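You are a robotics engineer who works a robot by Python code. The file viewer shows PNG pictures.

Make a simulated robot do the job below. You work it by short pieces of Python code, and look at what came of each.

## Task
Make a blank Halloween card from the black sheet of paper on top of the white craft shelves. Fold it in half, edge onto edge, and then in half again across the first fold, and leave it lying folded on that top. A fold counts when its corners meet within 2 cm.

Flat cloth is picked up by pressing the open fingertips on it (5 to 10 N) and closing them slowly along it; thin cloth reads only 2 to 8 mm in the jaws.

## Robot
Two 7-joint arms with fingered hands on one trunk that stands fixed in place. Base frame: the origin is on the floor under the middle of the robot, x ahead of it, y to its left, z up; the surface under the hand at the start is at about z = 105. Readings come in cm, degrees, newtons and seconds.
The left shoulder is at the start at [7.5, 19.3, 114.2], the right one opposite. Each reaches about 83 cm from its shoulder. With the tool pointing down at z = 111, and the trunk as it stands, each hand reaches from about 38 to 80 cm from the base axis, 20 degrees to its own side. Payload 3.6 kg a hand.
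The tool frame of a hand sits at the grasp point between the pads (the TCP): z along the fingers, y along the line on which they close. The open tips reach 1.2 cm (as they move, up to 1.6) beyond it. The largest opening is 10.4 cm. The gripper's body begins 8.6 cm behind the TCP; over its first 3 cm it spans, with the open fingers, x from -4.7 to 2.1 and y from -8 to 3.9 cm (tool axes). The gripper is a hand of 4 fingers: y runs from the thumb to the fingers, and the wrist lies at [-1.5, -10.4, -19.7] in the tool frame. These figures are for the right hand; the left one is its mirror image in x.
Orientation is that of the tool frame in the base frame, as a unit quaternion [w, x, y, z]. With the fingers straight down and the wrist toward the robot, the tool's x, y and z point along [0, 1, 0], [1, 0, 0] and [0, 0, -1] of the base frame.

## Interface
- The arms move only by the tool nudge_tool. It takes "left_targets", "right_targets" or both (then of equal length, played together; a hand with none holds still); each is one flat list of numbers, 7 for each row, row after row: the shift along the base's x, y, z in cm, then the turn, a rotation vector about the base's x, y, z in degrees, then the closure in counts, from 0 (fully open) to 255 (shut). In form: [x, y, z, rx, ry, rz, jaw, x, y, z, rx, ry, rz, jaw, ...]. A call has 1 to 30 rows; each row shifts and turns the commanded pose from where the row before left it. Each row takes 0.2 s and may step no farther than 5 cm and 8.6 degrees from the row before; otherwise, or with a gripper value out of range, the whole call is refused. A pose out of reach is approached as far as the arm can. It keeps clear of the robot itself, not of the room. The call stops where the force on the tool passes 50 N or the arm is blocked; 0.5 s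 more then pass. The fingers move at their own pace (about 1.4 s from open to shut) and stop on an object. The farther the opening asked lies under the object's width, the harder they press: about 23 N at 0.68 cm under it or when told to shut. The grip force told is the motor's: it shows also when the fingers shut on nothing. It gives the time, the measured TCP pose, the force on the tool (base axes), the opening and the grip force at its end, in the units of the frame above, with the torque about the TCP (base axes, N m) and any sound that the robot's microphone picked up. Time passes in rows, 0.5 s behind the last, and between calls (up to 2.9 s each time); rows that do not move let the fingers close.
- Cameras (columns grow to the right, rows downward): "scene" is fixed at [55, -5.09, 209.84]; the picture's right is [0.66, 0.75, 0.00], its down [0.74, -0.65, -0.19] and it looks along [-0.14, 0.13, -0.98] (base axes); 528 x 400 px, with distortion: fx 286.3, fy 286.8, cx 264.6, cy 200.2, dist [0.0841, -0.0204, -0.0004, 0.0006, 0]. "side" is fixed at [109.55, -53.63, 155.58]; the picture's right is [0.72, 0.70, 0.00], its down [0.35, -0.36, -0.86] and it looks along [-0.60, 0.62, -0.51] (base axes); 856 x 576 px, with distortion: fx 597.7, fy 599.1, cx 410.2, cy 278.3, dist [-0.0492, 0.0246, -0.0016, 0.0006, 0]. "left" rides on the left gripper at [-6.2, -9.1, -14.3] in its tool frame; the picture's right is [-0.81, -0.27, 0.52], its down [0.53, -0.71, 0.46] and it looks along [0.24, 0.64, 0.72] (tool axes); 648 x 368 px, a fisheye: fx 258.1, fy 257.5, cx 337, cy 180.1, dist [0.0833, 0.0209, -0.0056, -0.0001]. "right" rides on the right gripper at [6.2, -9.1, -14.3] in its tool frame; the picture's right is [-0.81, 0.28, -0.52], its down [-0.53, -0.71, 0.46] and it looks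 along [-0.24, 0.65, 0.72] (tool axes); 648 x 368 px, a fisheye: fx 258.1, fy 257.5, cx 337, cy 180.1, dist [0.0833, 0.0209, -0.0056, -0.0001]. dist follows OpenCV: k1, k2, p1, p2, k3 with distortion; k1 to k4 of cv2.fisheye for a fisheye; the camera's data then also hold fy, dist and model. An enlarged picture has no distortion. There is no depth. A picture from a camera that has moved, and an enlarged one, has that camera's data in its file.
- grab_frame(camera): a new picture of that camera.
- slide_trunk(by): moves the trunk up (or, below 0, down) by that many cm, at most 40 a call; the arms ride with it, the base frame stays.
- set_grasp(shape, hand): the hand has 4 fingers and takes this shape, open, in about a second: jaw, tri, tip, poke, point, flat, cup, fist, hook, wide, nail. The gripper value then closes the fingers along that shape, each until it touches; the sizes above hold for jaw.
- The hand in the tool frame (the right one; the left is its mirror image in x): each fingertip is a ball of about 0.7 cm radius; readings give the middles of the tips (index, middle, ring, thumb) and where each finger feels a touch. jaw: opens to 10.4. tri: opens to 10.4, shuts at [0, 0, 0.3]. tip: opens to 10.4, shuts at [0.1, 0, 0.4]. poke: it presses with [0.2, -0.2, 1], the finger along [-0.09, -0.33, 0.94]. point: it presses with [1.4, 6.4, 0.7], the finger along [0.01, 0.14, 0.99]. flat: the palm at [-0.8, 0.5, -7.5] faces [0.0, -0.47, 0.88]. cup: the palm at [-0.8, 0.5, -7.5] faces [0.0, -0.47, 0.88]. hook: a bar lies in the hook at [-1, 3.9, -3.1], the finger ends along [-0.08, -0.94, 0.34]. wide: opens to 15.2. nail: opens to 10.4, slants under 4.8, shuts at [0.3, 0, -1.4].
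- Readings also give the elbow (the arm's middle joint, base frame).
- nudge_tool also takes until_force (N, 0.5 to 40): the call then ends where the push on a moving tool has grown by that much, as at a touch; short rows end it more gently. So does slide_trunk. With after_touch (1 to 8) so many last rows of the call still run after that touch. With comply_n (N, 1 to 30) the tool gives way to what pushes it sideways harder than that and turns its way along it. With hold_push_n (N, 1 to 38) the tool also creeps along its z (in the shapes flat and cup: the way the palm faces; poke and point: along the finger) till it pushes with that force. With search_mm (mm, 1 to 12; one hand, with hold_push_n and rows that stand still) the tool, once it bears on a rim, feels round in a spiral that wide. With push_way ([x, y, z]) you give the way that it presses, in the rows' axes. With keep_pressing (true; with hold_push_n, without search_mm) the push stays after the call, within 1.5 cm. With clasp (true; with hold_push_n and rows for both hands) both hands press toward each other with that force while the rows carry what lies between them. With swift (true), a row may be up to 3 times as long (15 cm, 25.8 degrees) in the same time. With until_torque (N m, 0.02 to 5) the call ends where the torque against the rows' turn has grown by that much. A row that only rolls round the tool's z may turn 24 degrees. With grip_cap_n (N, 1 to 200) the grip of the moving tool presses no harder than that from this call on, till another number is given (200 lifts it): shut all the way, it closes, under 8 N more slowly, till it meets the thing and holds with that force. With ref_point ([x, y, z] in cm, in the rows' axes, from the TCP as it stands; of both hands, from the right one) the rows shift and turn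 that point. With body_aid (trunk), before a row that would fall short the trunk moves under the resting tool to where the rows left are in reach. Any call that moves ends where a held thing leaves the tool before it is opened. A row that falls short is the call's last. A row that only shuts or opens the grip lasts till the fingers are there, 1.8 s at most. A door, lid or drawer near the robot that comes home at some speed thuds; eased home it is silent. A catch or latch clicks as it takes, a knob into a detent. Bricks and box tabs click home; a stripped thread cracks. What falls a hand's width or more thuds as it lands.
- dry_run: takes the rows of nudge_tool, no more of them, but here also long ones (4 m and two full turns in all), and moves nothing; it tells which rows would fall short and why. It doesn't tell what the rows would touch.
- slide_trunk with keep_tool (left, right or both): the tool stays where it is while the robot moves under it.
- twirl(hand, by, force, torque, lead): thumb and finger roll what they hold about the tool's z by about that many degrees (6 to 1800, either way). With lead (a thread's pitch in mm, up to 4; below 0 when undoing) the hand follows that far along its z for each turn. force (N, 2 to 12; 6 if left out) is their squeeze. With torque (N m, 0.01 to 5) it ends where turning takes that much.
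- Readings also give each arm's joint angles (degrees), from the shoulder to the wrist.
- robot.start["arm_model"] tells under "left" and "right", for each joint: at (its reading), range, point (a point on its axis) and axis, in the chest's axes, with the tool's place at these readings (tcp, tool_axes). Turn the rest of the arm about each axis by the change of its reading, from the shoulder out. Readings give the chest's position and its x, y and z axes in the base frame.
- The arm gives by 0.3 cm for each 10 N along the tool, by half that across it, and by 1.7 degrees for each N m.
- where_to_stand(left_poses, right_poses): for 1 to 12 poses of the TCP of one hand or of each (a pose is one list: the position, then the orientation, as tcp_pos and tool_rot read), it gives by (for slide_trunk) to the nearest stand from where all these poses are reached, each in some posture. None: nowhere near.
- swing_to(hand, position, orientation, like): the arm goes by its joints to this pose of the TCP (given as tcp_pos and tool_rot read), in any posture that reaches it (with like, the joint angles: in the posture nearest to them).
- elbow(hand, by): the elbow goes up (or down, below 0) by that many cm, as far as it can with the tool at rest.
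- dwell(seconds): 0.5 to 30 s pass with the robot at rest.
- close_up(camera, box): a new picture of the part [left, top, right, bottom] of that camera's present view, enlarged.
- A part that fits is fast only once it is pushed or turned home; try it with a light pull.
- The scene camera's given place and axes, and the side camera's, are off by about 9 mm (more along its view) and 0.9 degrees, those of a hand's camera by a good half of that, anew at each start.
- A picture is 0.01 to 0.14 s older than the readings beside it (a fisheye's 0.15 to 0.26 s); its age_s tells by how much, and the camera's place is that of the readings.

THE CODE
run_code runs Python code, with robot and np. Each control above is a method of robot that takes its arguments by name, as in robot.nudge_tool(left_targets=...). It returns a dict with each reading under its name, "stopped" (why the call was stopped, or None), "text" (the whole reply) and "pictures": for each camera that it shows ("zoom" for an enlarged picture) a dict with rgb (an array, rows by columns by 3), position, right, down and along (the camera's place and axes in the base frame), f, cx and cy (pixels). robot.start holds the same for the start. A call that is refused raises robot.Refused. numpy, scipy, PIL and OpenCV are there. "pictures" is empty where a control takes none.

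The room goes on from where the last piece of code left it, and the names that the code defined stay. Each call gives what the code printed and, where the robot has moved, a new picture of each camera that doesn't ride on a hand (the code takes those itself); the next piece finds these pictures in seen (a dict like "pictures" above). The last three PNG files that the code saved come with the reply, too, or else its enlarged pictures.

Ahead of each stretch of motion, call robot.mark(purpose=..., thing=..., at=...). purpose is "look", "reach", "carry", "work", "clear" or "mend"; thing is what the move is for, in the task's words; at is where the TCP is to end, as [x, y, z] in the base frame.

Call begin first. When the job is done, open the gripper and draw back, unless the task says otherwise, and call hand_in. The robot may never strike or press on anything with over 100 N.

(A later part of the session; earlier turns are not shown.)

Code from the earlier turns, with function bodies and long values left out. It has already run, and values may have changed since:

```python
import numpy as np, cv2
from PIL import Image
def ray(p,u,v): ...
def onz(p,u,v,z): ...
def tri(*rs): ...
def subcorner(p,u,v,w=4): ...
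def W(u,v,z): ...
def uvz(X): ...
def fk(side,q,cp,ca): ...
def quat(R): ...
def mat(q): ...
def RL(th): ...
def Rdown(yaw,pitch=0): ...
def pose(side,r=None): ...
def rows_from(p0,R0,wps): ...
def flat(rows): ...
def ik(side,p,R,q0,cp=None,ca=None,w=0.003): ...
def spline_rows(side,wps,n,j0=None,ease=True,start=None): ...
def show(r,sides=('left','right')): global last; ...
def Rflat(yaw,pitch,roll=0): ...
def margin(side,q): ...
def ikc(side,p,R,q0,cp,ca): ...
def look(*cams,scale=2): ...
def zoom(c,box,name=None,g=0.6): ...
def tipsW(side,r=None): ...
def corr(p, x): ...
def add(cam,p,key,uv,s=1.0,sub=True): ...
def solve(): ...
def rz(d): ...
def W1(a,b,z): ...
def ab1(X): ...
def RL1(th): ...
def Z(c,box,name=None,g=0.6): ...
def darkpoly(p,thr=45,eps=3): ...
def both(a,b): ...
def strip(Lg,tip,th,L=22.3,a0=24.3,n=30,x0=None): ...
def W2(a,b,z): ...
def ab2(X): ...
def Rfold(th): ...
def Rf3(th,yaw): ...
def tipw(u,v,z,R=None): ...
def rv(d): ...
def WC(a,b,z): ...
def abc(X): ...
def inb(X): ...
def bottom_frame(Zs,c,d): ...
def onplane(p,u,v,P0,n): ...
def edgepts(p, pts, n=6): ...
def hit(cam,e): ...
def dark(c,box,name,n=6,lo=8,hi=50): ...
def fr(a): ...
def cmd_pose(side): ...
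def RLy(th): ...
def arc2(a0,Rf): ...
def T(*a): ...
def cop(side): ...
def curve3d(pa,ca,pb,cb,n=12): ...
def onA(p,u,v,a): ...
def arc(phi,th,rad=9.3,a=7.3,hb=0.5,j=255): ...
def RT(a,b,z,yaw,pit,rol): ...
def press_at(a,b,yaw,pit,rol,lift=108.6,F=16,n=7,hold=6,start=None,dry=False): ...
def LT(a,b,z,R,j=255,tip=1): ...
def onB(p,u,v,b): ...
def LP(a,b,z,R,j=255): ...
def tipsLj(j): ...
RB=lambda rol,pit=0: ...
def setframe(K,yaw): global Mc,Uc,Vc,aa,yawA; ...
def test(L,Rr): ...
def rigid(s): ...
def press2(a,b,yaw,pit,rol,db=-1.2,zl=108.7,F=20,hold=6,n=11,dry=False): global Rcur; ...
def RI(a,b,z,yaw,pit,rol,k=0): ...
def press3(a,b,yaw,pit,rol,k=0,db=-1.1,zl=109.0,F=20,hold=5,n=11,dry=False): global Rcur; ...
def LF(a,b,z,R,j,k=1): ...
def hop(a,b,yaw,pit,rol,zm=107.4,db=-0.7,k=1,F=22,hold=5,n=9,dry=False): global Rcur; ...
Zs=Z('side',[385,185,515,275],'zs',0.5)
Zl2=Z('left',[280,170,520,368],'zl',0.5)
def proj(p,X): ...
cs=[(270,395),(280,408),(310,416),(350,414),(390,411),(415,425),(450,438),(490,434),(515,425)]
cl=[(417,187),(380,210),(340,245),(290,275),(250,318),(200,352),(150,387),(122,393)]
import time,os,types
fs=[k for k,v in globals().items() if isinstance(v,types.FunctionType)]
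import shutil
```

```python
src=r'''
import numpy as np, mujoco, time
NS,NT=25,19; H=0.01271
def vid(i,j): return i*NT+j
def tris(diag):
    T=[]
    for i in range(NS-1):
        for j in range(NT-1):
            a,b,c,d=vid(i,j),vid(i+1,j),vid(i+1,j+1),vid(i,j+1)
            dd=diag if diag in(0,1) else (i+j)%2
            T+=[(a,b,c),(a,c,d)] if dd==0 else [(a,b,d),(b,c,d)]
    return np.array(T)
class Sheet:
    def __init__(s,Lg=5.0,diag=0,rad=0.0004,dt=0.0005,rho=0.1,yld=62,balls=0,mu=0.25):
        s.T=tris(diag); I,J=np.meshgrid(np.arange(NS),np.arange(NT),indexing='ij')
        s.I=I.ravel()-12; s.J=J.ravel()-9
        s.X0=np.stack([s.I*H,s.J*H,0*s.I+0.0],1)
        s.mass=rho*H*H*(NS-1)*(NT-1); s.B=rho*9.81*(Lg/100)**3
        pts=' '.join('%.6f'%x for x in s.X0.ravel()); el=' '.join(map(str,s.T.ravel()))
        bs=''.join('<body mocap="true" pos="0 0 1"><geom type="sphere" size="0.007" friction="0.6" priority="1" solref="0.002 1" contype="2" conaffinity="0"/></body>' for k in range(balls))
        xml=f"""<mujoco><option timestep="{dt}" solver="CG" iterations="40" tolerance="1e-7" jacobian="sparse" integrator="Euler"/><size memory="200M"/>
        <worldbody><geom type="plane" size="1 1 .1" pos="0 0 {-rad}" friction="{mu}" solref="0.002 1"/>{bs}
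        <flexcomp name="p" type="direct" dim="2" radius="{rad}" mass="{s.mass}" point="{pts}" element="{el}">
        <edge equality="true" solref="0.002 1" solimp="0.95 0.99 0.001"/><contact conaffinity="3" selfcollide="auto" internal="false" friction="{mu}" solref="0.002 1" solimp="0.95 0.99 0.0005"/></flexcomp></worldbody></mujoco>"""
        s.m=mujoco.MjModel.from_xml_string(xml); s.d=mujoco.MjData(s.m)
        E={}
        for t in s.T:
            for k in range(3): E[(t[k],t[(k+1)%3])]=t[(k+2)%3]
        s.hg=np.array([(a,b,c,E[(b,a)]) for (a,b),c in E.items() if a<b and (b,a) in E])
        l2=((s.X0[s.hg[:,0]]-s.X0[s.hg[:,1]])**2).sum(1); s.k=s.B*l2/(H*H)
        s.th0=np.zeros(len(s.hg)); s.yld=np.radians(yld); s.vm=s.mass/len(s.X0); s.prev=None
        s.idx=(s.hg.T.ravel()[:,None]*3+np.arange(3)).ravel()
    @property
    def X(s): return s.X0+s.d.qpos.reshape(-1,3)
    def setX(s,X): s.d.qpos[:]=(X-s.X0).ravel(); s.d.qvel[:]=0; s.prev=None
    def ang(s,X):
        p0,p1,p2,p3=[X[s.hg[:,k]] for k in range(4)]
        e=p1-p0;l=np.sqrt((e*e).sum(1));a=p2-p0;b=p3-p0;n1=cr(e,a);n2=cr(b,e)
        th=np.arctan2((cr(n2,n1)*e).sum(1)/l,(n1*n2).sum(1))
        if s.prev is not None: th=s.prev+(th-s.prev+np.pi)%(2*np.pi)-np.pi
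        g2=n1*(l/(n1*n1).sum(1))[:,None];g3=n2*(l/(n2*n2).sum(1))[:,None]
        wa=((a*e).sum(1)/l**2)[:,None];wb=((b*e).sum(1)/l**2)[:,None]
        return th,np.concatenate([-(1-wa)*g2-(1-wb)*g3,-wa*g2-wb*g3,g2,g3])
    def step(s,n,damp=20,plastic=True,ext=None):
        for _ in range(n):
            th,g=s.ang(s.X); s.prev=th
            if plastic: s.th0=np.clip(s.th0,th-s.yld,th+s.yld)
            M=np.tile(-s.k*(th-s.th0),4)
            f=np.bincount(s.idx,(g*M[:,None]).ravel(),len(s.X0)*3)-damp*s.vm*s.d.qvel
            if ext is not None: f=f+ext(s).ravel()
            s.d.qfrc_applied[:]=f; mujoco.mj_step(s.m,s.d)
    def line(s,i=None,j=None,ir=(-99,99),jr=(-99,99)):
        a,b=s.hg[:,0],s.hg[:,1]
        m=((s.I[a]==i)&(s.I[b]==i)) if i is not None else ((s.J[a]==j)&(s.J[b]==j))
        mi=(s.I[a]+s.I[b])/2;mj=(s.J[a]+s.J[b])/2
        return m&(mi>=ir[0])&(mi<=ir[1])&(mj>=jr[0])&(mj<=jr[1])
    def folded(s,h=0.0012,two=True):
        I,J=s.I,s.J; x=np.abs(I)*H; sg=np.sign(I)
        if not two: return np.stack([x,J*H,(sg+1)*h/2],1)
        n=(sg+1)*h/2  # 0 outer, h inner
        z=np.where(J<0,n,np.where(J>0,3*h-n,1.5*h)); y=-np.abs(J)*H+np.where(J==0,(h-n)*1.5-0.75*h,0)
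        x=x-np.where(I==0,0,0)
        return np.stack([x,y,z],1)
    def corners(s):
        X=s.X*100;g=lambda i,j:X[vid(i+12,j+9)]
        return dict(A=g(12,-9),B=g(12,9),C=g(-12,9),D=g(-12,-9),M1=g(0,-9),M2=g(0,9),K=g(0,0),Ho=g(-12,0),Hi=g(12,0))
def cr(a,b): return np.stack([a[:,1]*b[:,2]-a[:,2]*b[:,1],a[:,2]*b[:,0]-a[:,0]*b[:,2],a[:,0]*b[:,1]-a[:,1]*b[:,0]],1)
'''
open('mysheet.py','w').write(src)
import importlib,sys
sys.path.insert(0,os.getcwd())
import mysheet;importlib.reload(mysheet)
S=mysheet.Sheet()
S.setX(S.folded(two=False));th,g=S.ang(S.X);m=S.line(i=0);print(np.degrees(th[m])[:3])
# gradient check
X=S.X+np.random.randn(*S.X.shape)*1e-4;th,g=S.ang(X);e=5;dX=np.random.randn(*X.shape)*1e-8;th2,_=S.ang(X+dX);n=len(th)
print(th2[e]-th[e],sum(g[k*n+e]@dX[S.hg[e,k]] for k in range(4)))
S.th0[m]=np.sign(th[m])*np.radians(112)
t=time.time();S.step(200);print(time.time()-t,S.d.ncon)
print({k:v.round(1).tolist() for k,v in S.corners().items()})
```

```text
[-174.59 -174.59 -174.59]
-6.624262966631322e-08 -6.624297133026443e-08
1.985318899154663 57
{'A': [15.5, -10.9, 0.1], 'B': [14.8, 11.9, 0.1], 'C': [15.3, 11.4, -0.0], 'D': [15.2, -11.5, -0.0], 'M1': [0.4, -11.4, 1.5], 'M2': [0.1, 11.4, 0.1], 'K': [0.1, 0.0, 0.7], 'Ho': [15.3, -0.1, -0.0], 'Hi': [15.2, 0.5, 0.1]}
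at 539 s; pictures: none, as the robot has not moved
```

```python
src=r'''
import numpy as np, time
import scipy.sparse as sp
from scipy.linalg import solveh_banded, cho_factor, cho_solve
from scipy.sparse.linalg import splu
from scipy.spatial import cKDTree
from PIL import Image, ImageDraw
NS,NT=25,19; H=1.271   # cm, forces in units of rho*g*cm^2
def vid(i,j): return (i+12)*NT+j+9
def cr(a,b): return np.stack([a[:,1]*b[:,2]-a[:,2]*b[:,1],a[:,2]*b[:,0]-a[:,0]*b[:,2],a[:,0]*b[:,1]-a[:,1]*b[:,0]],1)
def dot(a,b): return np.einsum('ij,ij->i',a,b)
class Sheet:
    def __init__(s,Lg=5.0,diag=0,h=0.1,yld=62,ks=600):
        T=[]
        for i in range(-12,12):
            for j in range(-9,9):
                a,b,c,d=vid(i,j),vid(i+1,j),vid(i+1,j+1),vid(i,j+1)
                dd=diag if diag in(0,1) else (i+j)%2
                T+=[(a,b,c),(a,c,d)] if dd==0 else [(a,b,d),(b,c,d)]
        s.T=np.array(T); I,J=np.meshgrid(np.arange(-12,13),np.arange(-9,10),indexing='ij'); s.I=I.ravel(); s.J=J.ravel()
        s.X0=np.stack([s.I*H,s.J*H,0*s.I+0.0],1); s.N=len(s.X0); s.B=Lg**3; s.h=h
        s.w=H*H*np.where(abs(s.I)==12,.5,1)*np.where(abs(s.J)==9,.5,1)
        E={}
        for t in T:
            for k in range(3): E[(t[k],t[(k+1)%3])]=t[(k+2)%3]
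        s.hg=np.array([(a,b,c,E[(b,a)]) for (a,b),c in E.items() if a<b and (b,a) in E])
        s.E=np.array(sorted({(min(a,b),max(a,b)) for a,b in E})); s.L=np.linalg.norm(s.X0[s.E[:,0]]-s.X0[s.E[:,1]],axis=1)
        s.k=s.B*((s.X0[s.hg[:,0]]-s.X0[s.hg[:,1]])**2).sum(1)/(H*H)
        s.ks=ks*s.B/H**2; s.kc=40*s.B/H**2
        s.th0=np.zeros(len(s.hg)); s.yld=np.radians(yld); s.prev=None; s.TI=s.I[s.T].mean(1); s.TJ=s.J[s.T].mean(1)
        s.pins={}; s.balls=[]; s.fext=np.zeros((s.N,3)); s.g=1.0
    def ang(s,X):
        p0,p1,p2,p3=[X[s.hg[:,k]] for k in range(4)]
        e=p1-p0;l=np.sqrt(dot(e,e));a=p2-p0;b=p3-p0;n1=cr(e,a);n2=cr(b,e)
        th=np.arctan2(dot(cr(n2,n1),e)/l,dot(n1,n2))
        if s.prev is not None: th=s.prev+(th-s.prev+np.pi)%(2*np.pi)-np.pi
        g2=n1*(l/dot(n1,n1))[:,None];g3=n2*(l/dot(n2,n2))[:,None]
        wa=(dot(a,e)/l**2)[:,None];wb=(dot(b,e)/l**2)[:,None]
        return th,np.concatenate([-(1-wa)*g2-(1-wb)*g3,-wa*g2-wb*g3,g2,g3],1)
    def contacts(s,X):
        P=X[s.T];c=P.mean(1);e1=P[:,1]-P[:,0];e2=P[:,2]-P[:,0];n=cr(e1,e2);A=np.sqrt(dot(n,n));n=n/A[:,None]
        pr=cKDTree(X).sparse_distance_matrix(cKDTree(c),1.1,output_type='ndarray');v=pr['i'];t=pr['j']
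        Iv,Jv,It,Jt=s.I[v],s.J[v],s.TI[t],s.TJ[t]
        near=np.maximum(abs(Iv-It),abs(Jv-Jt))<0.9
        sg=np.zeros(len(v))
        m1=(Iv*It<0)&(abs(Jv-Jt)<3)&((Jv*Jt>=0)|(abs(Jv)+abs(Jt)<1.7))
        sg[m1]=s.s1
        m2=(Iv>=0)&(It>0)&(Jv*Jt<0)&s.two
        sg[m2]=-s.s1
        k=(sg!=0)&~near;v,t,sg=v[k],t[k],sg[k]
        r=X[v]-P[t,0];dd=dot(r,n[t])*sg
        b1=dot(cr(r,e2[t]),n[t])/A[t];b2=dot(cr(e1[t],r),n[t])/A[t];b0=1-b1-b2
        k=(dd<s.h+0.02)&(dd>-0.35)&(np.minimum(np.minimum(b0,b1),b2)>-0.08)
        v,t,sg,dd=v[k],t[k],sg[k],dd[k];nn=n[t]*sg[:,None]
        return np.c_[v,s.T[t]],np.concatenate([nn,-b0[k,None]*nn,-b1[k,None]*nn,-b2[k,None]*nn],1),dd-s.h
    def it(s,n=100,damp=0.3,mx=0.15,plastic=True,tol=2e-3):
        N3=3*s.N
        def jac(ids,G): 
            cols=(ids[:,:,None]*3+np.arange(3)).reshape(len(ids),-1)
            return sp.csr_matrix((G.ravel(),cols.ravel(),np.arange(len(ids)+1)*G.shape[1]),shape=(len(ids),N3))
        for q in range(n):
            X=s.X;th,G=s.ang(X);s.prev=th
            if plastic: s.th0=np.clip(s.th0,th-s.yld,th+s.yld)
            Js=[jac(s.hg,G*np.sqrt(s.k)[:,None])];rs=[(th-s.th0)*np.sqrt(s.k)]
            d=X[s.E[:,0]]-X[s.E[:,1]];l=np.sqrt(dot(d,d));d=d/l[:,None]
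            Js.append(jac(s.E,np.c_[d,-d]*np.sqrt(s.ks)));rs.append((l-s.L)*np.sqrt(s.ks))
            ids,Gc,pen=s.contacts(X)
            if len(ids): Js.append(jac(ids,Gc*np.sqrt(s.kc)*np.where(pen<0,1,.15)[:,None]));rs.append(np.minimum(pen,0)*np.sqrt(s.kc))
            for c,R in s.balls:
                P=X[s.T]
                for wt in ((1,0,0),(0,1,0),(0,0,1),(.5,.5,0),(0,.5,.5),(.5,0,.5),(1/3,1/3,1/3)):
                    Q=np.einsum('k,tkj->tj',np.array(wt,float),P)-c;dq=np.sqrt(dot(Q,Q));m=dq<R
                    if m.any():
                        nn=Q[m]/dq[m,None];Js.append(jac(s.T[m],np.concatenate([nn*x for x in wt],1)*np.sqrt(s.kc)));rs.append((dq[m]-R)*np.sqrt(s.kc))
            J=sp.vstack(Js).tocsr();r=np.concatenate(rs);g=(J.T@r).reshape(-1,3)-s.fext;g[:,2]+=s.w*s.g
            D=np.ones((s.N,3))*damp*s.B/125
            m=X[:,2]<0.02;g[m,2]+=s.kc*np.minimum(X[m,2],0);D[m,2]+=s.kc*np.where(X[m,2]<0,1,.01);D[m,:2]+=3
            for v,p in s.pins.items():
                p=np.array(p,float);ok=~np.isnan(p);g[v,ok]+=s.kc*(X[v,ok]-p[ok]);D[v,ok]+=s.kc
            ten=np.abs(l-s.L)*s.ks/l*0.3
            Lp=sp.coo_matrix((np.r_[ten,ten,-ten,-ten],(np.r_[s.E[:,0],s.E[:,1],s.E[:,0],s.E[:,1]],np.r_[s.E[:,0],s.E[:,1],s.E[:,1],s.E[:,0]])),shape=(s.N,s.N))
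            Hh=(J.T@J+sp.diags(D.ravel())+sp.kron(Lp,sp.eye(3))).tocsc()
            dx=-splu(Hh,permc_spec='MMD_AT_PLUS_A',diag_pivot_thresh=0,options=dict(SymmetricMode=True)).solve(g.ravel()).reshape(-1,3)
            mm=np.sqrt(dot(dx,dx).max());s.X=X+dx*min(1,mx/mm)
            if mm<tol: break
        return q,mm
    def line(s,i=None,j=None,ir=(-99,99),jr=(-99,99)):
        a,b=s.hg[:,0],s.hg[:,1]
        m=((s.I[a]==i)&(s.I[b]==i)) if i is not None else ((s.J[a]==j)&(s.J[b]==j))
        mi=(s.I[a]+s.I[b])/2;mj=(s.J[a]+s.J[b])/2
        return m&(mi>=ir[0])&(mi<=ir[1])&(mj>=jr[0])&(mj<=jr[1])
    def fold(s,two=True):
        I,J,h=s.I,s.J,s.h; x=np.abs(I)*H; n=(np.sign(I)+1)*h/2; s.two=two; s.s1=-1; s.prev=None
        if not two: s.X=np.stack([x,J*H,n],1)
        else:
            z=np.where(J<0,n,np.where(J>0,3*h-n,1.5*h)); y=-np.abs(J)*H+np.where(J==0,(h-n)*2-h,0)
            s.X=np.stack([x,y,z],1)
        s.th,_=s.ang(s.X); s.prev=s.th
    def corners(s):
        g=lambda i,j:s.X[vid(i,j)].round(1).tolist()
        return dict(A=g(12,-9),B=g(12,9),C=g(-12,9),D=g(-12,-9),M1=g(0,-9),M2=g(0,9),K=g(0,0),Ho=g(-12,0),Hi=g(12,0))
    def draw(s,views=((0,-1,.55),(1,0.05,.15),(-1,.2,.6),(0,-.05,1)),sc=13,sz=(300,230)):
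        im=Image.new('RGB',(sz[0]*len(views),sz[1]),'white');dr=ImageDraw.Draw(im);c0=np.array([s.X[:,0].mean(),s.X[:,1].mean(),2])
        P=s.X[s.T];n=cr(P[:,1]-P[:,0],P[:,2]-P[:,0]);n/=np.linalg.norm(n,axis=1)[:,None]
        for k,v in enumerate(views):
            v=np.array(v,float);v/=np.linalg.norm(v);r=np.cross([0,0,1],v);r/=np.linalg.norm(r);u=np.cross(v,r)
            lay=np.where(s.TJ<0,np.where(s.TI<0,0,1),np.where(s.TI>0,2,3))
            for t in np.argsort(P.mean(1)@v+0.15*lay*v[2]):
                col=np.array([(90,90,255),(60,200,60),(240,200,40),(240,80,80)][lay[t]])*(0.45+0.55*abs(n[t]@np.array([.3,-.4,.87])))
                dr.polygon([(sz[0]*(k+.5)+sc*(p-c0)@r,sz[1]/2-sc*(p-c0)@u) for p in P[t]],fill=tuple(col.astype(int)),outline=tuple((col*.8).astype(int)))
        return im
'''
open('qs.py','w').write(src)
import qs;importlib.reload(qs)
ims=[]
for Lg in (4,5.5):
    S=qs.Sheet(Lg=Lg);S.fold(False);m=S.line(i=0);S.th0[m]=np.sign(S.th[m])*np.radians(112)
    print(np.degrees(S.th[m][:2]),len(S.contacts(S.X)[0]),S.contacts(S.X)[2][:3])
    t=time.time();print(S.it(150),time.time()-t);print(S.corners())
    print(S.X[[qs.vid(i,0) for i in range(-6,13)],2].round(1));ims.append(S.draw(sc=9))
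Image.fromarray(np.vstack([np.array(i) for i in ims])).save('m.png')
```

```text
[-175.49 -175.49] 2484 [-0. -0.  0.]
(20, np.float64(0.0009943814749820768)) 1.0289509296417236
{'A': [15.4, -11.2, 0.1], 'B': [15.0, 11.7, 0.1], 'C': [15.3, 11.4, -0.0], 'D': [15.2, -11.5, -0.0], 'M1': [0.2, -11.4, 0.9], 'M2': [0.0, 11.4, 0.1], 'K': [0.1, 0.0, 0.5], 'Ho': [15.3, -0.0, -0.0], 'Hi': [15.2, 0.3, 0.1]}
[-0.  -0.  -0.  -0.  -0.   0.1  0.5  0.9  1.   0.8  0.5  0.3  0.2  0.1  0.1  0.1  0.1  0.1  0.1]
[-175.49 -175.49] 2484 [-0. -0.  0.]
(27, np.float64(0.0014349519905360057)) 1.3659732341766357
{'A': [15.4, -11.0, 0.1], 'B': [14.9, 11.8, 0.1], 'C': [15.3, 11.4, -0.0], 'D': [15.2, -11.5, -0.0], 'M1': [0.3, -11.4, 1.3], 'M2': [0.1, 11.5, 0.2], 'K': [0.1, 0.0, 0.7], 'Ho': [15.3, -0.1, -0.0], 'Hi': [15.1, 0.4, 0.1]}
[-0.  -0.  -0.  -0.   0.   0.2  0.7  1.2  1.4  1.4  1.2  0.9  0.6  0.4  0.2  0.1  0.1  0.1  0.1]
at 539 s; pictures: m.png
```

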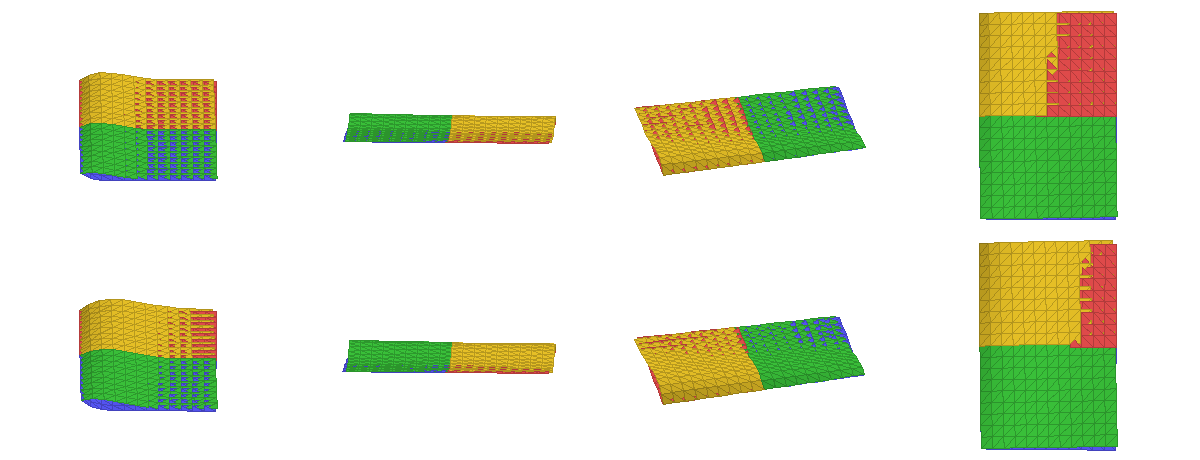

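```python
def setup(Lg,diag,rows2={0:112},rows1={0:112},ks=600):
    S=qs.Sheet(Lg=Lg,diag=diag,ks=ks);S.fold(True)
    s1=np.sign(S.th[S.line(i=0,jr=(-8,-2))][0]);so=np.sign(S.th[S.line(j=0,ir=(-10,-3))][0])
    S.sg=(s1,so)
    for i,v in rows1.items(): S.th0[S.line(i=i)]=s1*np.radians(v)
    for j,v in rows2.items():
        S.th0[S.line(j=j,ir=(-12,0))]=so*np.radians(v);S.th0[S.line(j=j,ir=(0,12))]=-so*np.radians(v)
    return S
def stack(ims,name='m.png'): Image.fromarray(np.vstack([np.array(i) for i in ims])).save(name)
ims=[];t=time.time()
for Lg,diag,r2 in ((6,0,{0:112}),(6,1,{0:112}),(6,0,{0:62,1:62,-1:112}),(6,1,{0:62,1:62,-1:112})):
    S=setup(Lg,diag,r2);print(Lg,diag,r2,S.sg,S.it(200),round(time.time()-t));print(S.corners());ims.append(S.draw(sc=11))
stack(ims)
```

```text
6 0 {0: 112} (np.float64(-1.0), np.float64(-1.0)) (199, np.float64(0.21387137287661095)) 9
{'A': [14.1, -13.0, 0.5], 'B': [14.2, -12.7, 2.6], 'C': [15.6, -10.2, 3.8], 'D': [15.7, -10.9, -0.0], 'M1': [0.4, -11.8, -0.0], 'M2': [0.6, -10.2, 5.9], 'K': [-0.1, -0.3, 0.2], 'Ho': [15.0, 0.6, 0.2], 'Hi': [15.2, -1.7, 0.4]}
6 1 {0: 112} (np.float64(-1.0), np.float64(-1.0)) (199, np.float64(0.16193150713866813)) 19
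{'A': [14.1, -13.1, 0.6], 'B': [14.0, -13.0, 1.7], 'C': [15.7, -9.7, 4.7], 'D': [15.7, -10.8, -0.0], 'M1': [0.5, -11.8, -0.0], 'M2': [0.6, -10.2, 6.1], 'K': [-0.1, -0.4, 0.2], 'Ho': [15.0, 0.6, 0.1], 'Hi': [15.1, -1.8, 0.6]}
6 0 {0: 62, 1: 62, -1: 112} (np.float64(-1.0), np.float64(-1.0)) (199, np.float64(0.02287491041062414)) 30
{'A': [14.3, -12.7, 0.2], 'B': [14.4, -12.6, 0.4], 'C': [15.6, -10.5, 3.1], 'D': [15.6, -10.8, -0.0], 'M1': [0.4, -11.7, -0.0], 'M2': [0.6, -10.8, 5.0], 'K': [-0.1, -0.3, 0.5], 'Ho': [15.0, 0.3, 0.8], 'Hi': [15.1, -1.6, 1.1]}
6 1 {0: 62, 1: 62, -1: 112} (np.float64(-1.0), np.float64(-1.0)) (199, np.float64(0.07401227344819716)) 40
{'A': [14.4, -12.7, 0.2], 'B': [14.4, -12.7, 0.7], 'C': [15.6, -10.5, 3.0], 'D': [15.6, -10.9, -0.0], 'M1': [0.4, -11.7, -0.0], 'M2': [0.6, -10.7, 4.9], 'K': [-0.1, -0.2, 0.3], 'Ho': [15.0, 0.3, 0.8], 'Hi': [15.2, -1.6, 0.8]}
at 539 s; pictures: m.png
```

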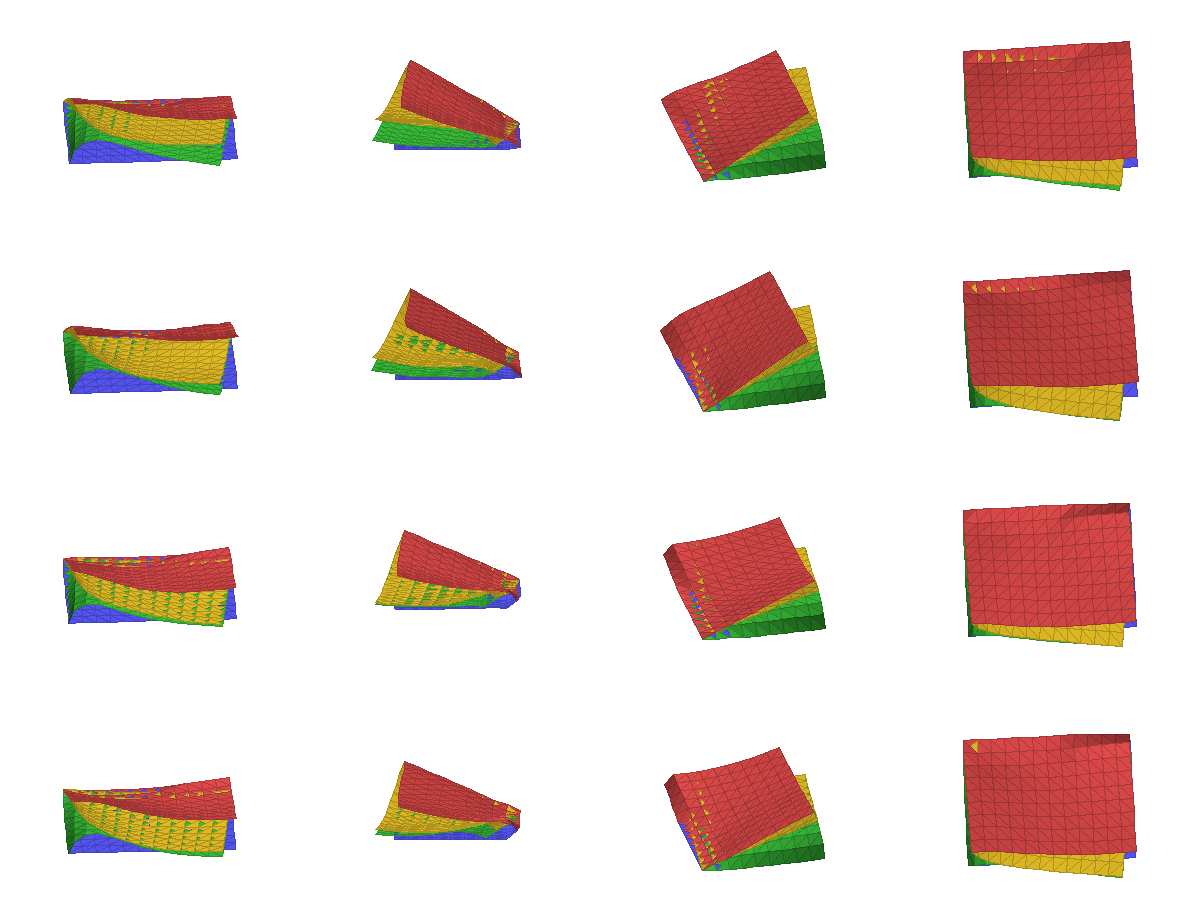

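```python
pics={k:v for k,v in list(globals().items()) if isinstance(v,dict) and 'rgb' in v}
print(len(pics),[(k,v['rgb'].shape[:2]) for k,v in pics.items()])
import glob
fl=sorted(glob.glob('*.png'),key=os.path.getmtime);print([(f,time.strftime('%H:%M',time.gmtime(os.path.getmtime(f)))) for f in fl])
from PIL import ImageDraw
ks=list(pics);n=len(ks);cols=6;sheet=Image.new('RGB',(cols*260,((n+cols-1)//cols)*200),'white')
for i,k in enumerate(ks):
    im=Image.fromarray((255*(pics[k]['rgb']/255.)**0.6).astype(np.uint8));im.thumbnail((256,196));ImageDraw.Draw(im).text((3,3),k,fill='red');sheet.paste(im,((i%cols)*260,(i//cols)*200))
sheet.save('m.png')
```

```text
43 [('Z1', (399, 528)), ('Z2', (575, 856)), ('D', (576, 856)), ('Rr', (368, 648)), ('pl', (368, 648)), ('Zs', (575, 856)), ('Zc', (399, 528)), ('Zs2', (575, 856)), ('Zc2', (399, 528)), ('PL', (368, 648)), ('PLc', (368, 648)), ('PRc', (368, 648)), ('ZL', (648, 648)), ('ZR', (648, 648)), ('PR', (368, 648)), ('Zb', (648, 648)), ('Zw', (399, 528)), ('Zw2', (575, 856)), ('S1', (575, 856)), ('DL', (648, 648)), ('DR', (648, 648)), ('DS', (575, 856)), ('Zl', (648, 648)), ('Zr', (648, 648)), ('Zrc', (648, 648)), ('Rc_', (368, 648)), ('Zlc', (648, 648)), ('Zl2', (648, 648)), ('Zl2c', (648, 648)), ('Zs0', (575, 856)), ('Zs3', (575, 856)), ('Zl3', (648, 648)), ('Zl3c', (648, 648)), ('Zc3', (399, 528)), ('Zs1', (575, 856)), ('Za', (648, 648)), ('Zac', (648, 648)), ('Zr2', (648, 648)), ('Zr2c', (648, 648)), ('Zl4', (648, 648)), ('Zt', (399, 528)), ('pr_', (368, 648)), ('Zs4', (575, 856))]
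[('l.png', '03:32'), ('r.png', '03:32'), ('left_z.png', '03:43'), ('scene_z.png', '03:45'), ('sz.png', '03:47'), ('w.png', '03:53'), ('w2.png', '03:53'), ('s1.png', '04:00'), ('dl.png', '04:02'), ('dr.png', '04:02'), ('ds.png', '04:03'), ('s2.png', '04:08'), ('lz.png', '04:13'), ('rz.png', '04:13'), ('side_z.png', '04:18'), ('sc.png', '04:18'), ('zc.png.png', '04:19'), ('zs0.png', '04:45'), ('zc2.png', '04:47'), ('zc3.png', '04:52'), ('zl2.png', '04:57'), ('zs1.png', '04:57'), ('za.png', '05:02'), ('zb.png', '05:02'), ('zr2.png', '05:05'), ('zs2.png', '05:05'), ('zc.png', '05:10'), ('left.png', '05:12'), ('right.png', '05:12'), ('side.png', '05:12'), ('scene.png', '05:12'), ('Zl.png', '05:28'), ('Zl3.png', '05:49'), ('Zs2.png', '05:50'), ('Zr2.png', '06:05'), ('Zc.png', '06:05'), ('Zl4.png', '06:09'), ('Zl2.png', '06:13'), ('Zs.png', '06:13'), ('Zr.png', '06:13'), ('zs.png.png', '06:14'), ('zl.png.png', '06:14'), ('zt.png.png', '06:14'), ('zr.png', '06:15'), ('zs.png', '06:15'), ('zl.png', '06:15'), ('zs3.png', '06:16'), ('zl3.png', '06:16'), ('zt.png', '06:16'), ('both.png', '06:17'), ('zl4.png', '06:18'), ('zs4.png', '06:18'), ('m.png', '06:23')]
at 539 s; pictures: m.png
```

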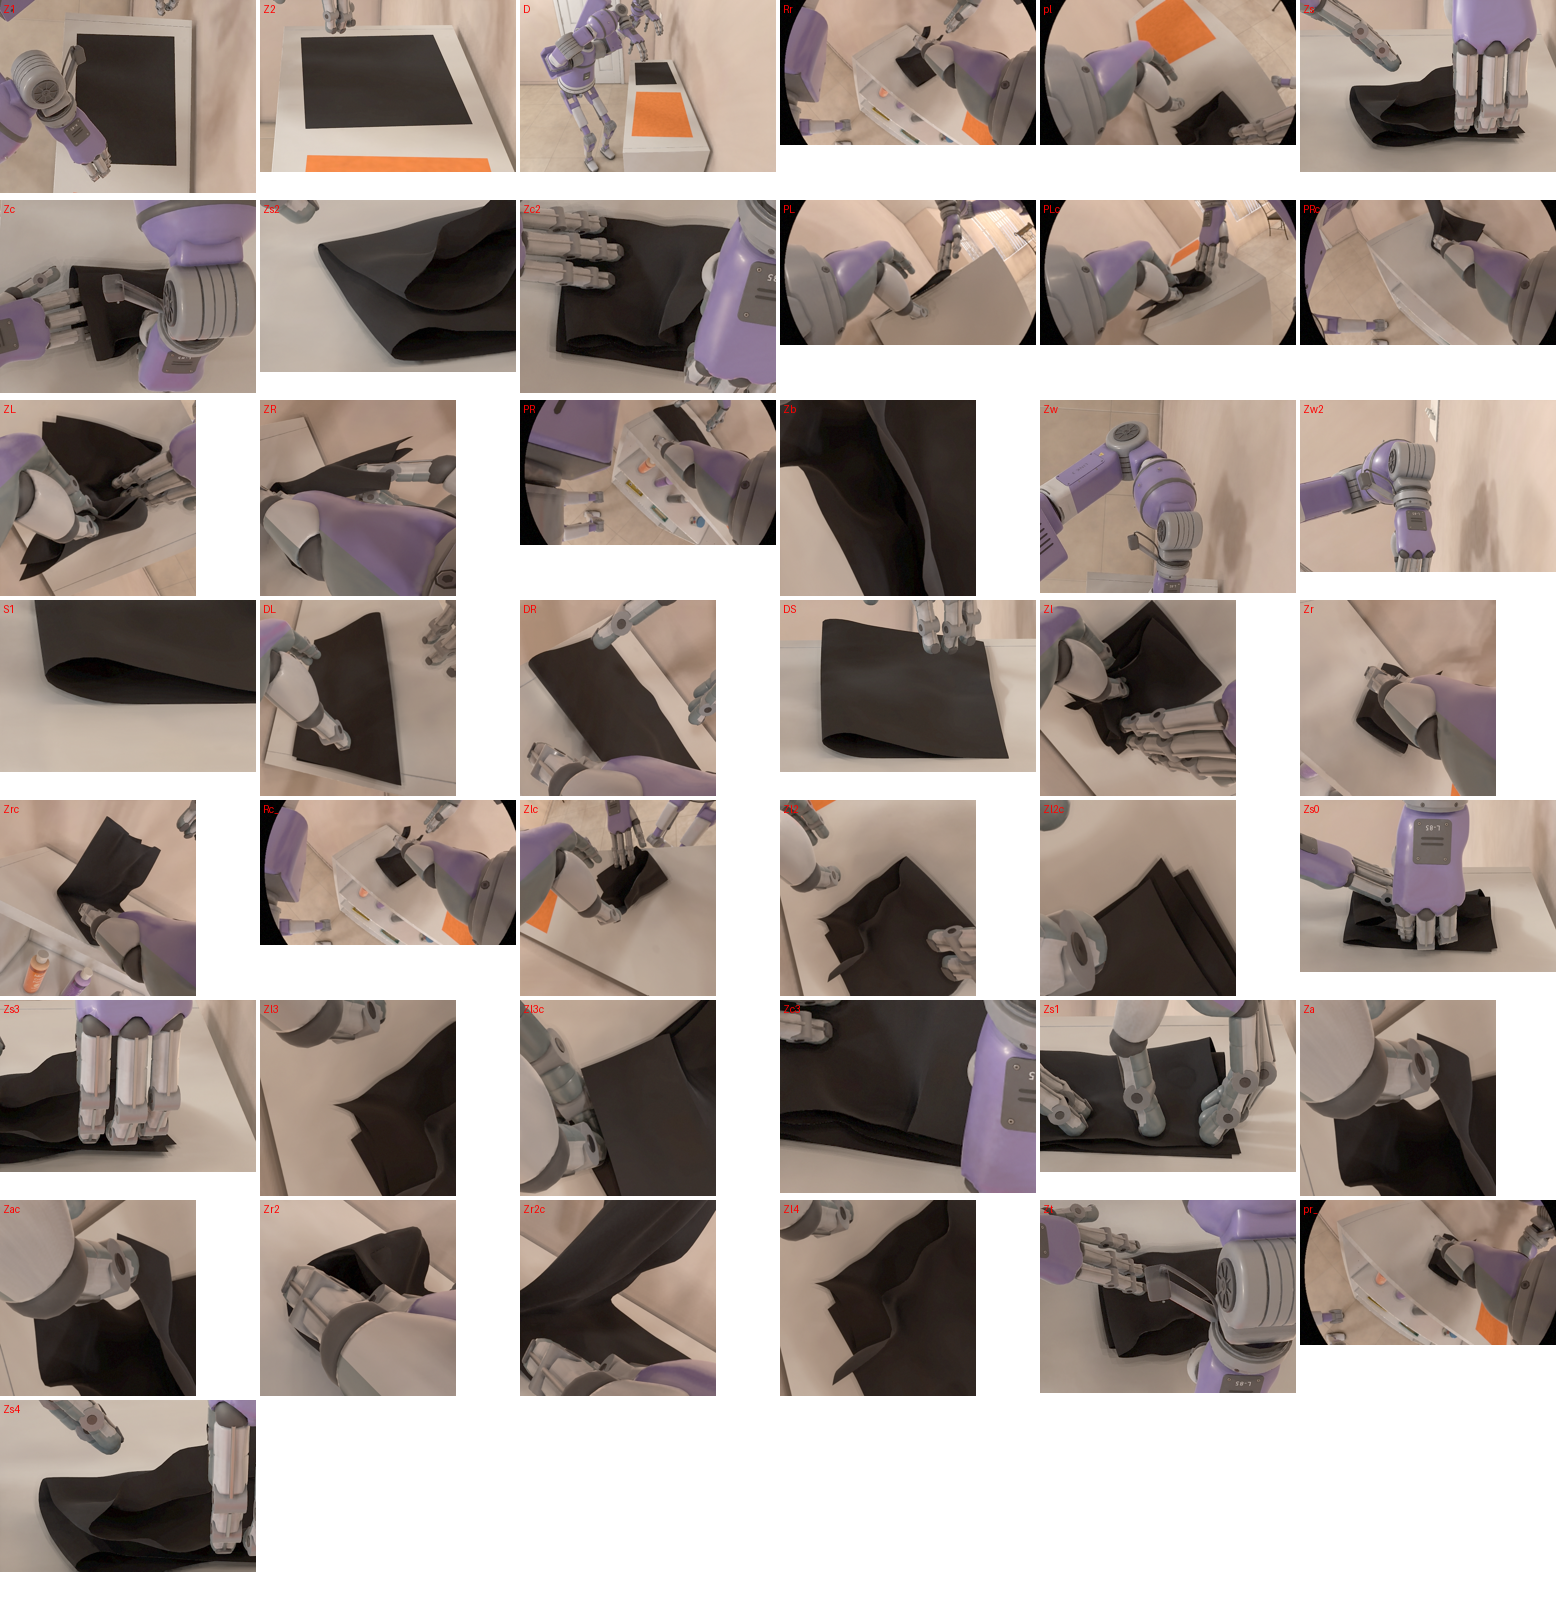

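```python
for k in ('DS','S1','Zs2'):
    Image.fromarray((255*(pics[k]['rgb']/255.)**0.45).astype(np.uint8)).save('o_'+k+'.png')
```

```text
at 539 s; pictures: o_DS.png, o_S1.png, o_Zs2.png
```

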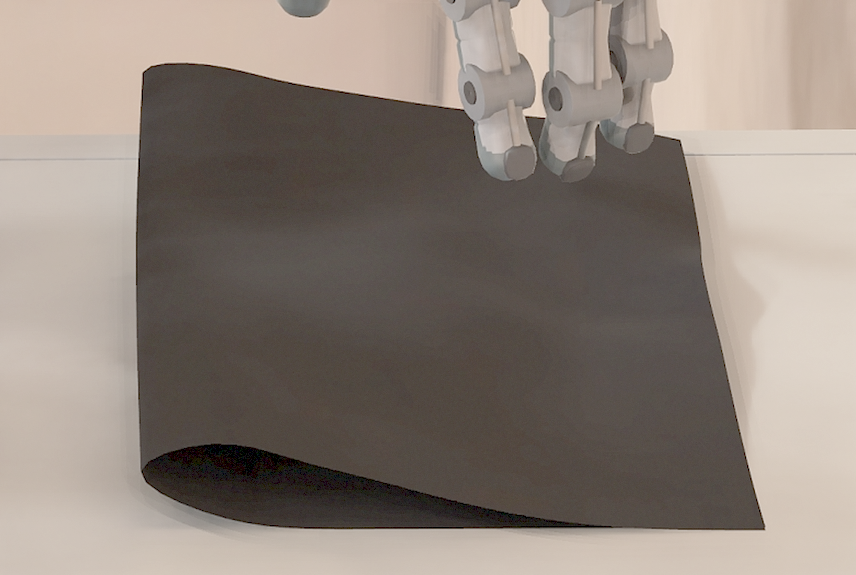

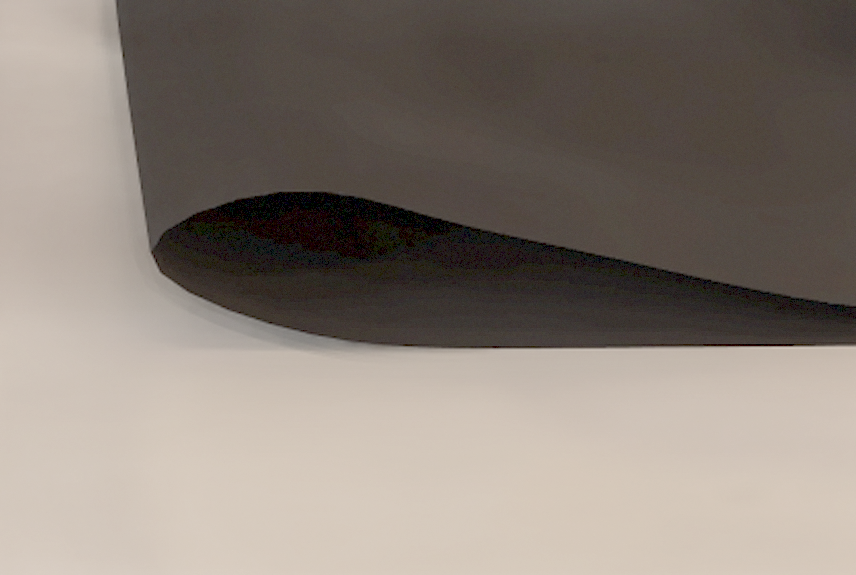

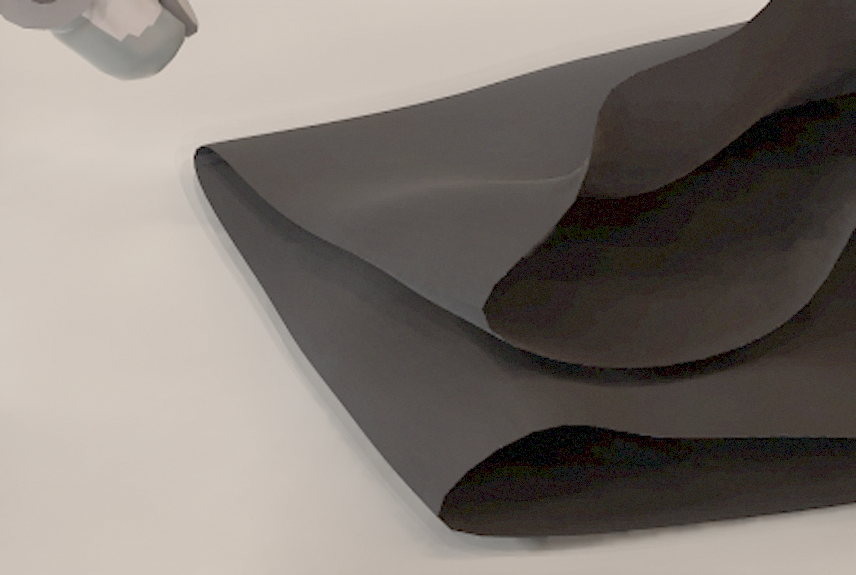

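```python
def addline(S,deg,i=None,j=None,ir=(-99,99),jr=(-99,99),mode='add'):
    # deg>0: mountain as seen from above in the folded card
    m=S.line(i=i,j=j,ir=ir,jr=jr);a,b=S.hg[:,0],S.hg[:,1];mi=S.I[a]+S.I[b];mj=S.J[a]+S.J[b]
    sg=S.sg[0]*np.where(mi<0,1,-1)*np.where(mj>0,1,-1)
    if mode=='add': S.th0[m]+=sg[m]*np.radians(deg)
    else: S.th0[m]=sg[m]*np.radians(deg)
def rep(S):
    c={k:np.array(v) for k,v in S.corners().items()}
    d=lambda a,b:round(float(np.linalg.norm(c[a]-c[b])),1)
    return {k:v.tolist() for k,v in c.items()},dict(AD=d('A','D'),BC=d('B','C'),AB=d('A','B'),CD=d('C','D'),BD=d('B','D'),AC=d('A','C'),MM=d('M1','M2'),top=round(S.X[:,2].max(),1))
ims=[];t=time.time()
cases=[]
S=setup(5.5,0,{0:105},{0:105});cases.append(('one row',S))
S=setup(5.5,0,{0:70,1:70,-1:105},{0:105});addline(S,12,i=1,jr=(0,9));cases.append(('three rows',S))
S=setup(5.5,0,{0:70,1:70,-1:105},{0:105});addline(S,-45,j=6,ir=(-12,-5));addline(S,-25,j=6,ir=(-5,-2));addline(S,-25,j=6,ir=(2,12));cases.append(('three rows+flange',S))
S=setup(5.5,0,{0:70,1:70,-1:105},{0:105});addline(S,28,j=6);addline(S,28,j=-6);cases.append(('three rows+all bent down',S))
S=setup(5.5,0,{0:70,1:70,-1:105},{0:105});addline(S,35,j=6);cases.append(('three rows+flap bent down',S))
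for n,S in cases:
    print(n,S.it(220),round(time.time()-t));print(*rep(S),sep='\n');ims.append(S.draw(sc=11))
stack(ims)
```

```text
one row (219, np.float64(0.1996707026412043)) 10
{'A': [14.0, -13.0, 0.3], 'B': [14.2, -12.8, 1.7], 'C': [15.6, -10.4, 3.2], 'D': [15.6, -10.9, -0.0], 'M1': [0.4, -11.8, -0.0], 'M2': [0.6, -10.4, 5.6], 'K': [-0.2, -0.3, 0.2], 'Ho': [15.0, 0.5, 0.2], 'Hi': [15.1, -1.7, 0.4]}
{'AD': 2.7, 'BC': 3.2, 'AB': 1.4, 'CD': 3.2, 'BD': 2.9, 'AC': 4.2, 'MM': 5.8, 'top': np.float64(5.6)}
three rows (219, np.float64(0.07555042802688974)) 23
{'A': [14.4, -12.7, 0.2], 'B': [14.3, -12.7, 0.3], 'C': [15.5, -10.6, 3.0], 'D': [15.6, -10.9, 0.0], 'M1': [0.4, -11.8, -0.0], 'M2': [0.6, -10.8, 4.9], 'K': [-0.1, -0.3, 0.4], 'Ho': [15.0, 0.3, 0.7], 'Hi': [15.1, -1.7, 1.2]}
{'AD': 2.2, 'BC': 3.6, 'AB': 0.1, 'CD': 3.0, 'BD': 2.2, 'AC': 3.7, 'MM': 5.0, 'top': np.float64(4.9)}
three rows+flange (219, np.float64(0.0056333655272811905)) 35
{'A': [14.4, -12.6, 0.2], 'B': [14.5, -12.4, 1.3], 'C': [15.7, -10.3, 2.8], 'D': [15.6, -11.0, -0.0], 'M1': [0.3, -11.7, -0.0], 'M2': [0.6, -10.8, 4.8], 'K': [-0.1, -0.3, 0.3], 'Ho': [15.0, 0.2, 0.7], 'Hi': [15.1, -1.6, 1.1]}
{'AD': 2.0, 'BC': 2.8, 'AB': 1.1, 'CD': 2.9, 'BD': 2.2, 'AC': 3.7, 'MM': 4.9, 'top': np.float64(4.8)}
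three rows+all bent down (219, np.float64(0.0817147763130076)) 47
{'A': [14.4, -12.6, -0.0], 'B': [14.3, -12.6, 0.3], 'C': [15.6, -10.4, 3.2], 'D': [15.7, -10.8, -0.0], 'M1': [0.5, -11.8, -0.0], 'M2': [0.6, -10.8, 4.8], 'K': [-0.1, -0.3, 0.2], 'Ho': [15.0, 0.4, 0.7], 'Hi': [15.1, -1.6, 1.1]}
{'AD': 2.2, 'BC': 3.9, 'AB': 0.3, 'CD': 3.2, 'BD': 2.3, 'AC': 4.1, 'MM': 4.9, 'top': np.float64(4.8)}
three rows+flap bent down (219, np.float64(0.01568462625051209)) 59
{'A': [14.2, -12.8, 0.1], 'B': [14.3, -12.7, 0.2], 'C': [15.6, -10.5, 2.6], 'D': [15.7, -10.8, -0.0], 'M1': [0.4, -11.8, -0.0], 'M2': [0.5, -10.8, 4.8], 'K': [-0.2, -0.4, 0.3], 'Ho': [15.0, 0.4, 0.6], 'Hi': [15.1, -1.7, 0.9]}
{'AD': 2.5, 'BC': 3.5, 'AB': 0.2, 'CD': 2.6, 'BD': 2.4, 'AC': 3.7, 'MM': 4.9, 'top': np.float64(4.8)}
at 539 s; pictures: m.png
```

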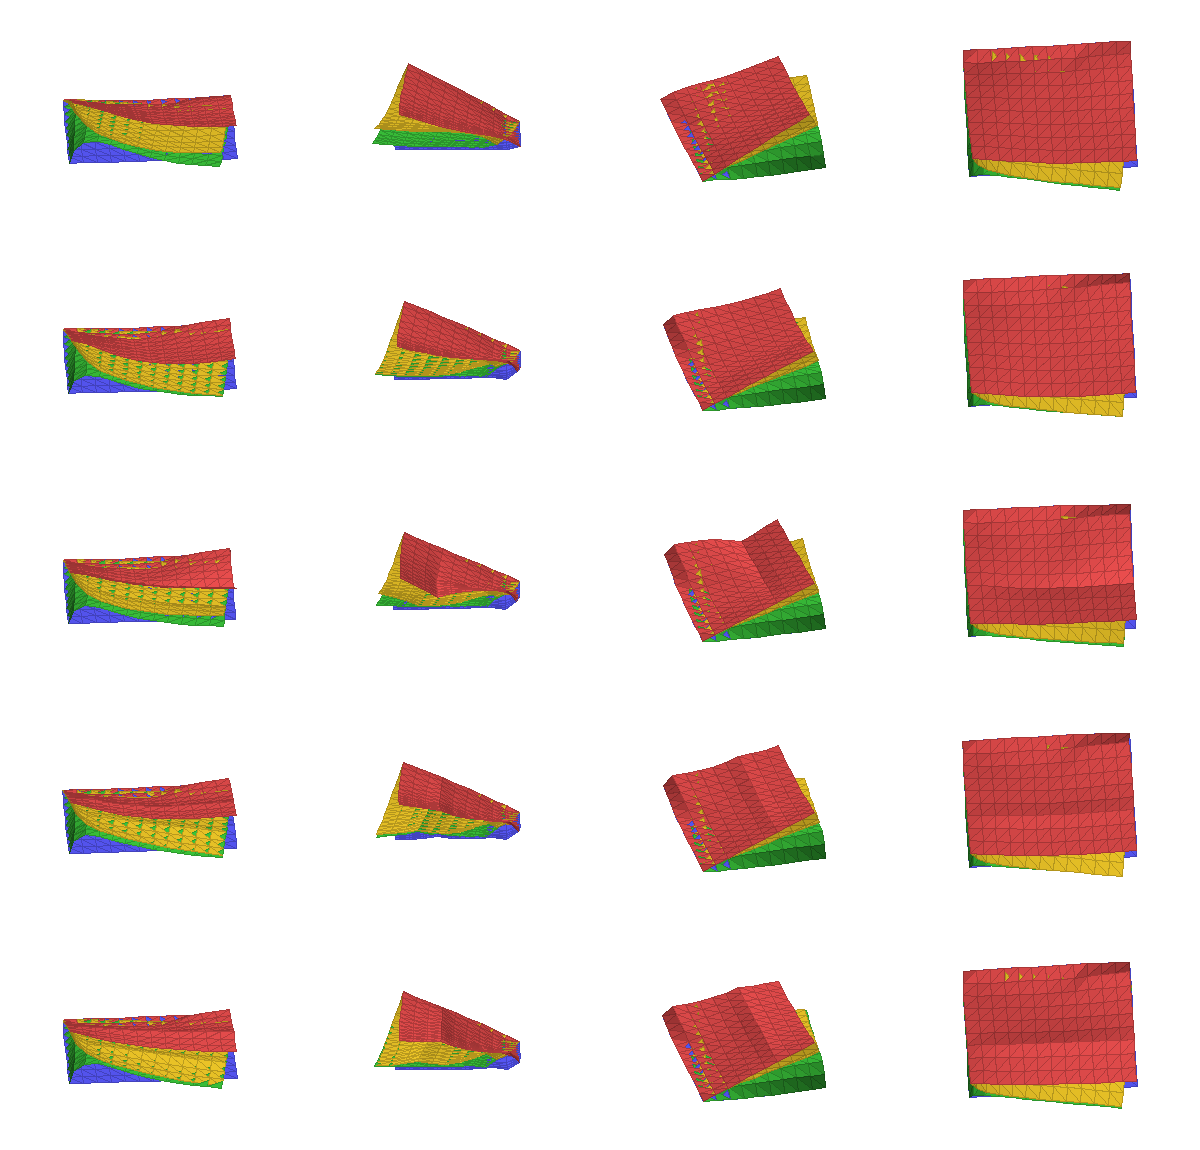

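```python
pl0,Rl0=pose('left');pr0,Rr0=pose('right')
print(abc(pl0).round(1),abc(pr0).round(1))
wl=[(WC(9.5,-17.5,123.0),RLy(88),170)]
wr=[(pr0+WC(0,-9,0)-WC(0,0,0)+np.array([0,0,3.0]),Rflat(54,2,-8),0)]
rl=spline_rows('left',wl,7);rr=spline_rows('right',wr,7)
d=robot.dry_run(left_targets=flat(rl),right_targets=flat(rr));print(d['text'].split('\n')[0][:300])
if d['text'].startswith('every row'):
    robot.mark(purpose='look',thing='black sheet: raised corner of the card',at=wl[-1][0].round(1).tolist())
    r=robot.nudge_tool(left_targets=flat(rl),right_targets=flat(rr));show(r)
    Zs=Z('side',[395,185,515,270],'zs',0.45)
    o=look('left','right')
```

```text
[  8.8 -17.1 112.5] [ -7.1  -5.9 109.1]
every row is in reach
t 540.4 stopped None
left tcp uvz [ 29.07  14.4  122.89] F [-1.0, -0.1, 0.1] T [0.01, -0.01, 0.01] gap 3.59 grip 0.1 q [-17.1, 139.4, 73.4, 72.2, 126.3, -73.1, -13.6] elbow [ -7.56   9.27 130.85]
   tips [[31.42, 13.65, 122.56], [31.5, 15.39, 122.5], [31.75, 17.03, 122.92], [26.54, 14.59, 122.46]]
right tcp uvz [ 25.32  -2.21 112.18] F [0.1, 0.2, -0.4] T [0.02, 0.04, -0.04] gap 0.0 grip 0.1 q [136.0, 20.4, -71.6, 109.9, -94.9, 83.8, -143.9] elbow [ 43.88 -32.19 123.08]
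   tips [[22.73, 7.28, 114.08], [24.93, 8.04, 113.47], [27.16, 7.81, 114.64], [20.06, 3.01, 116.08]]
  | left joints allow a turn about the tool's z of: [30.0, -70.0]
  | right joints allow a turn about the tool's z of: [150.0, -20.0]
  | chest position: [5.79, 0.1, 114.91]
at 540 s; pictures: scene, side, zs.png, left.png, right.png
```

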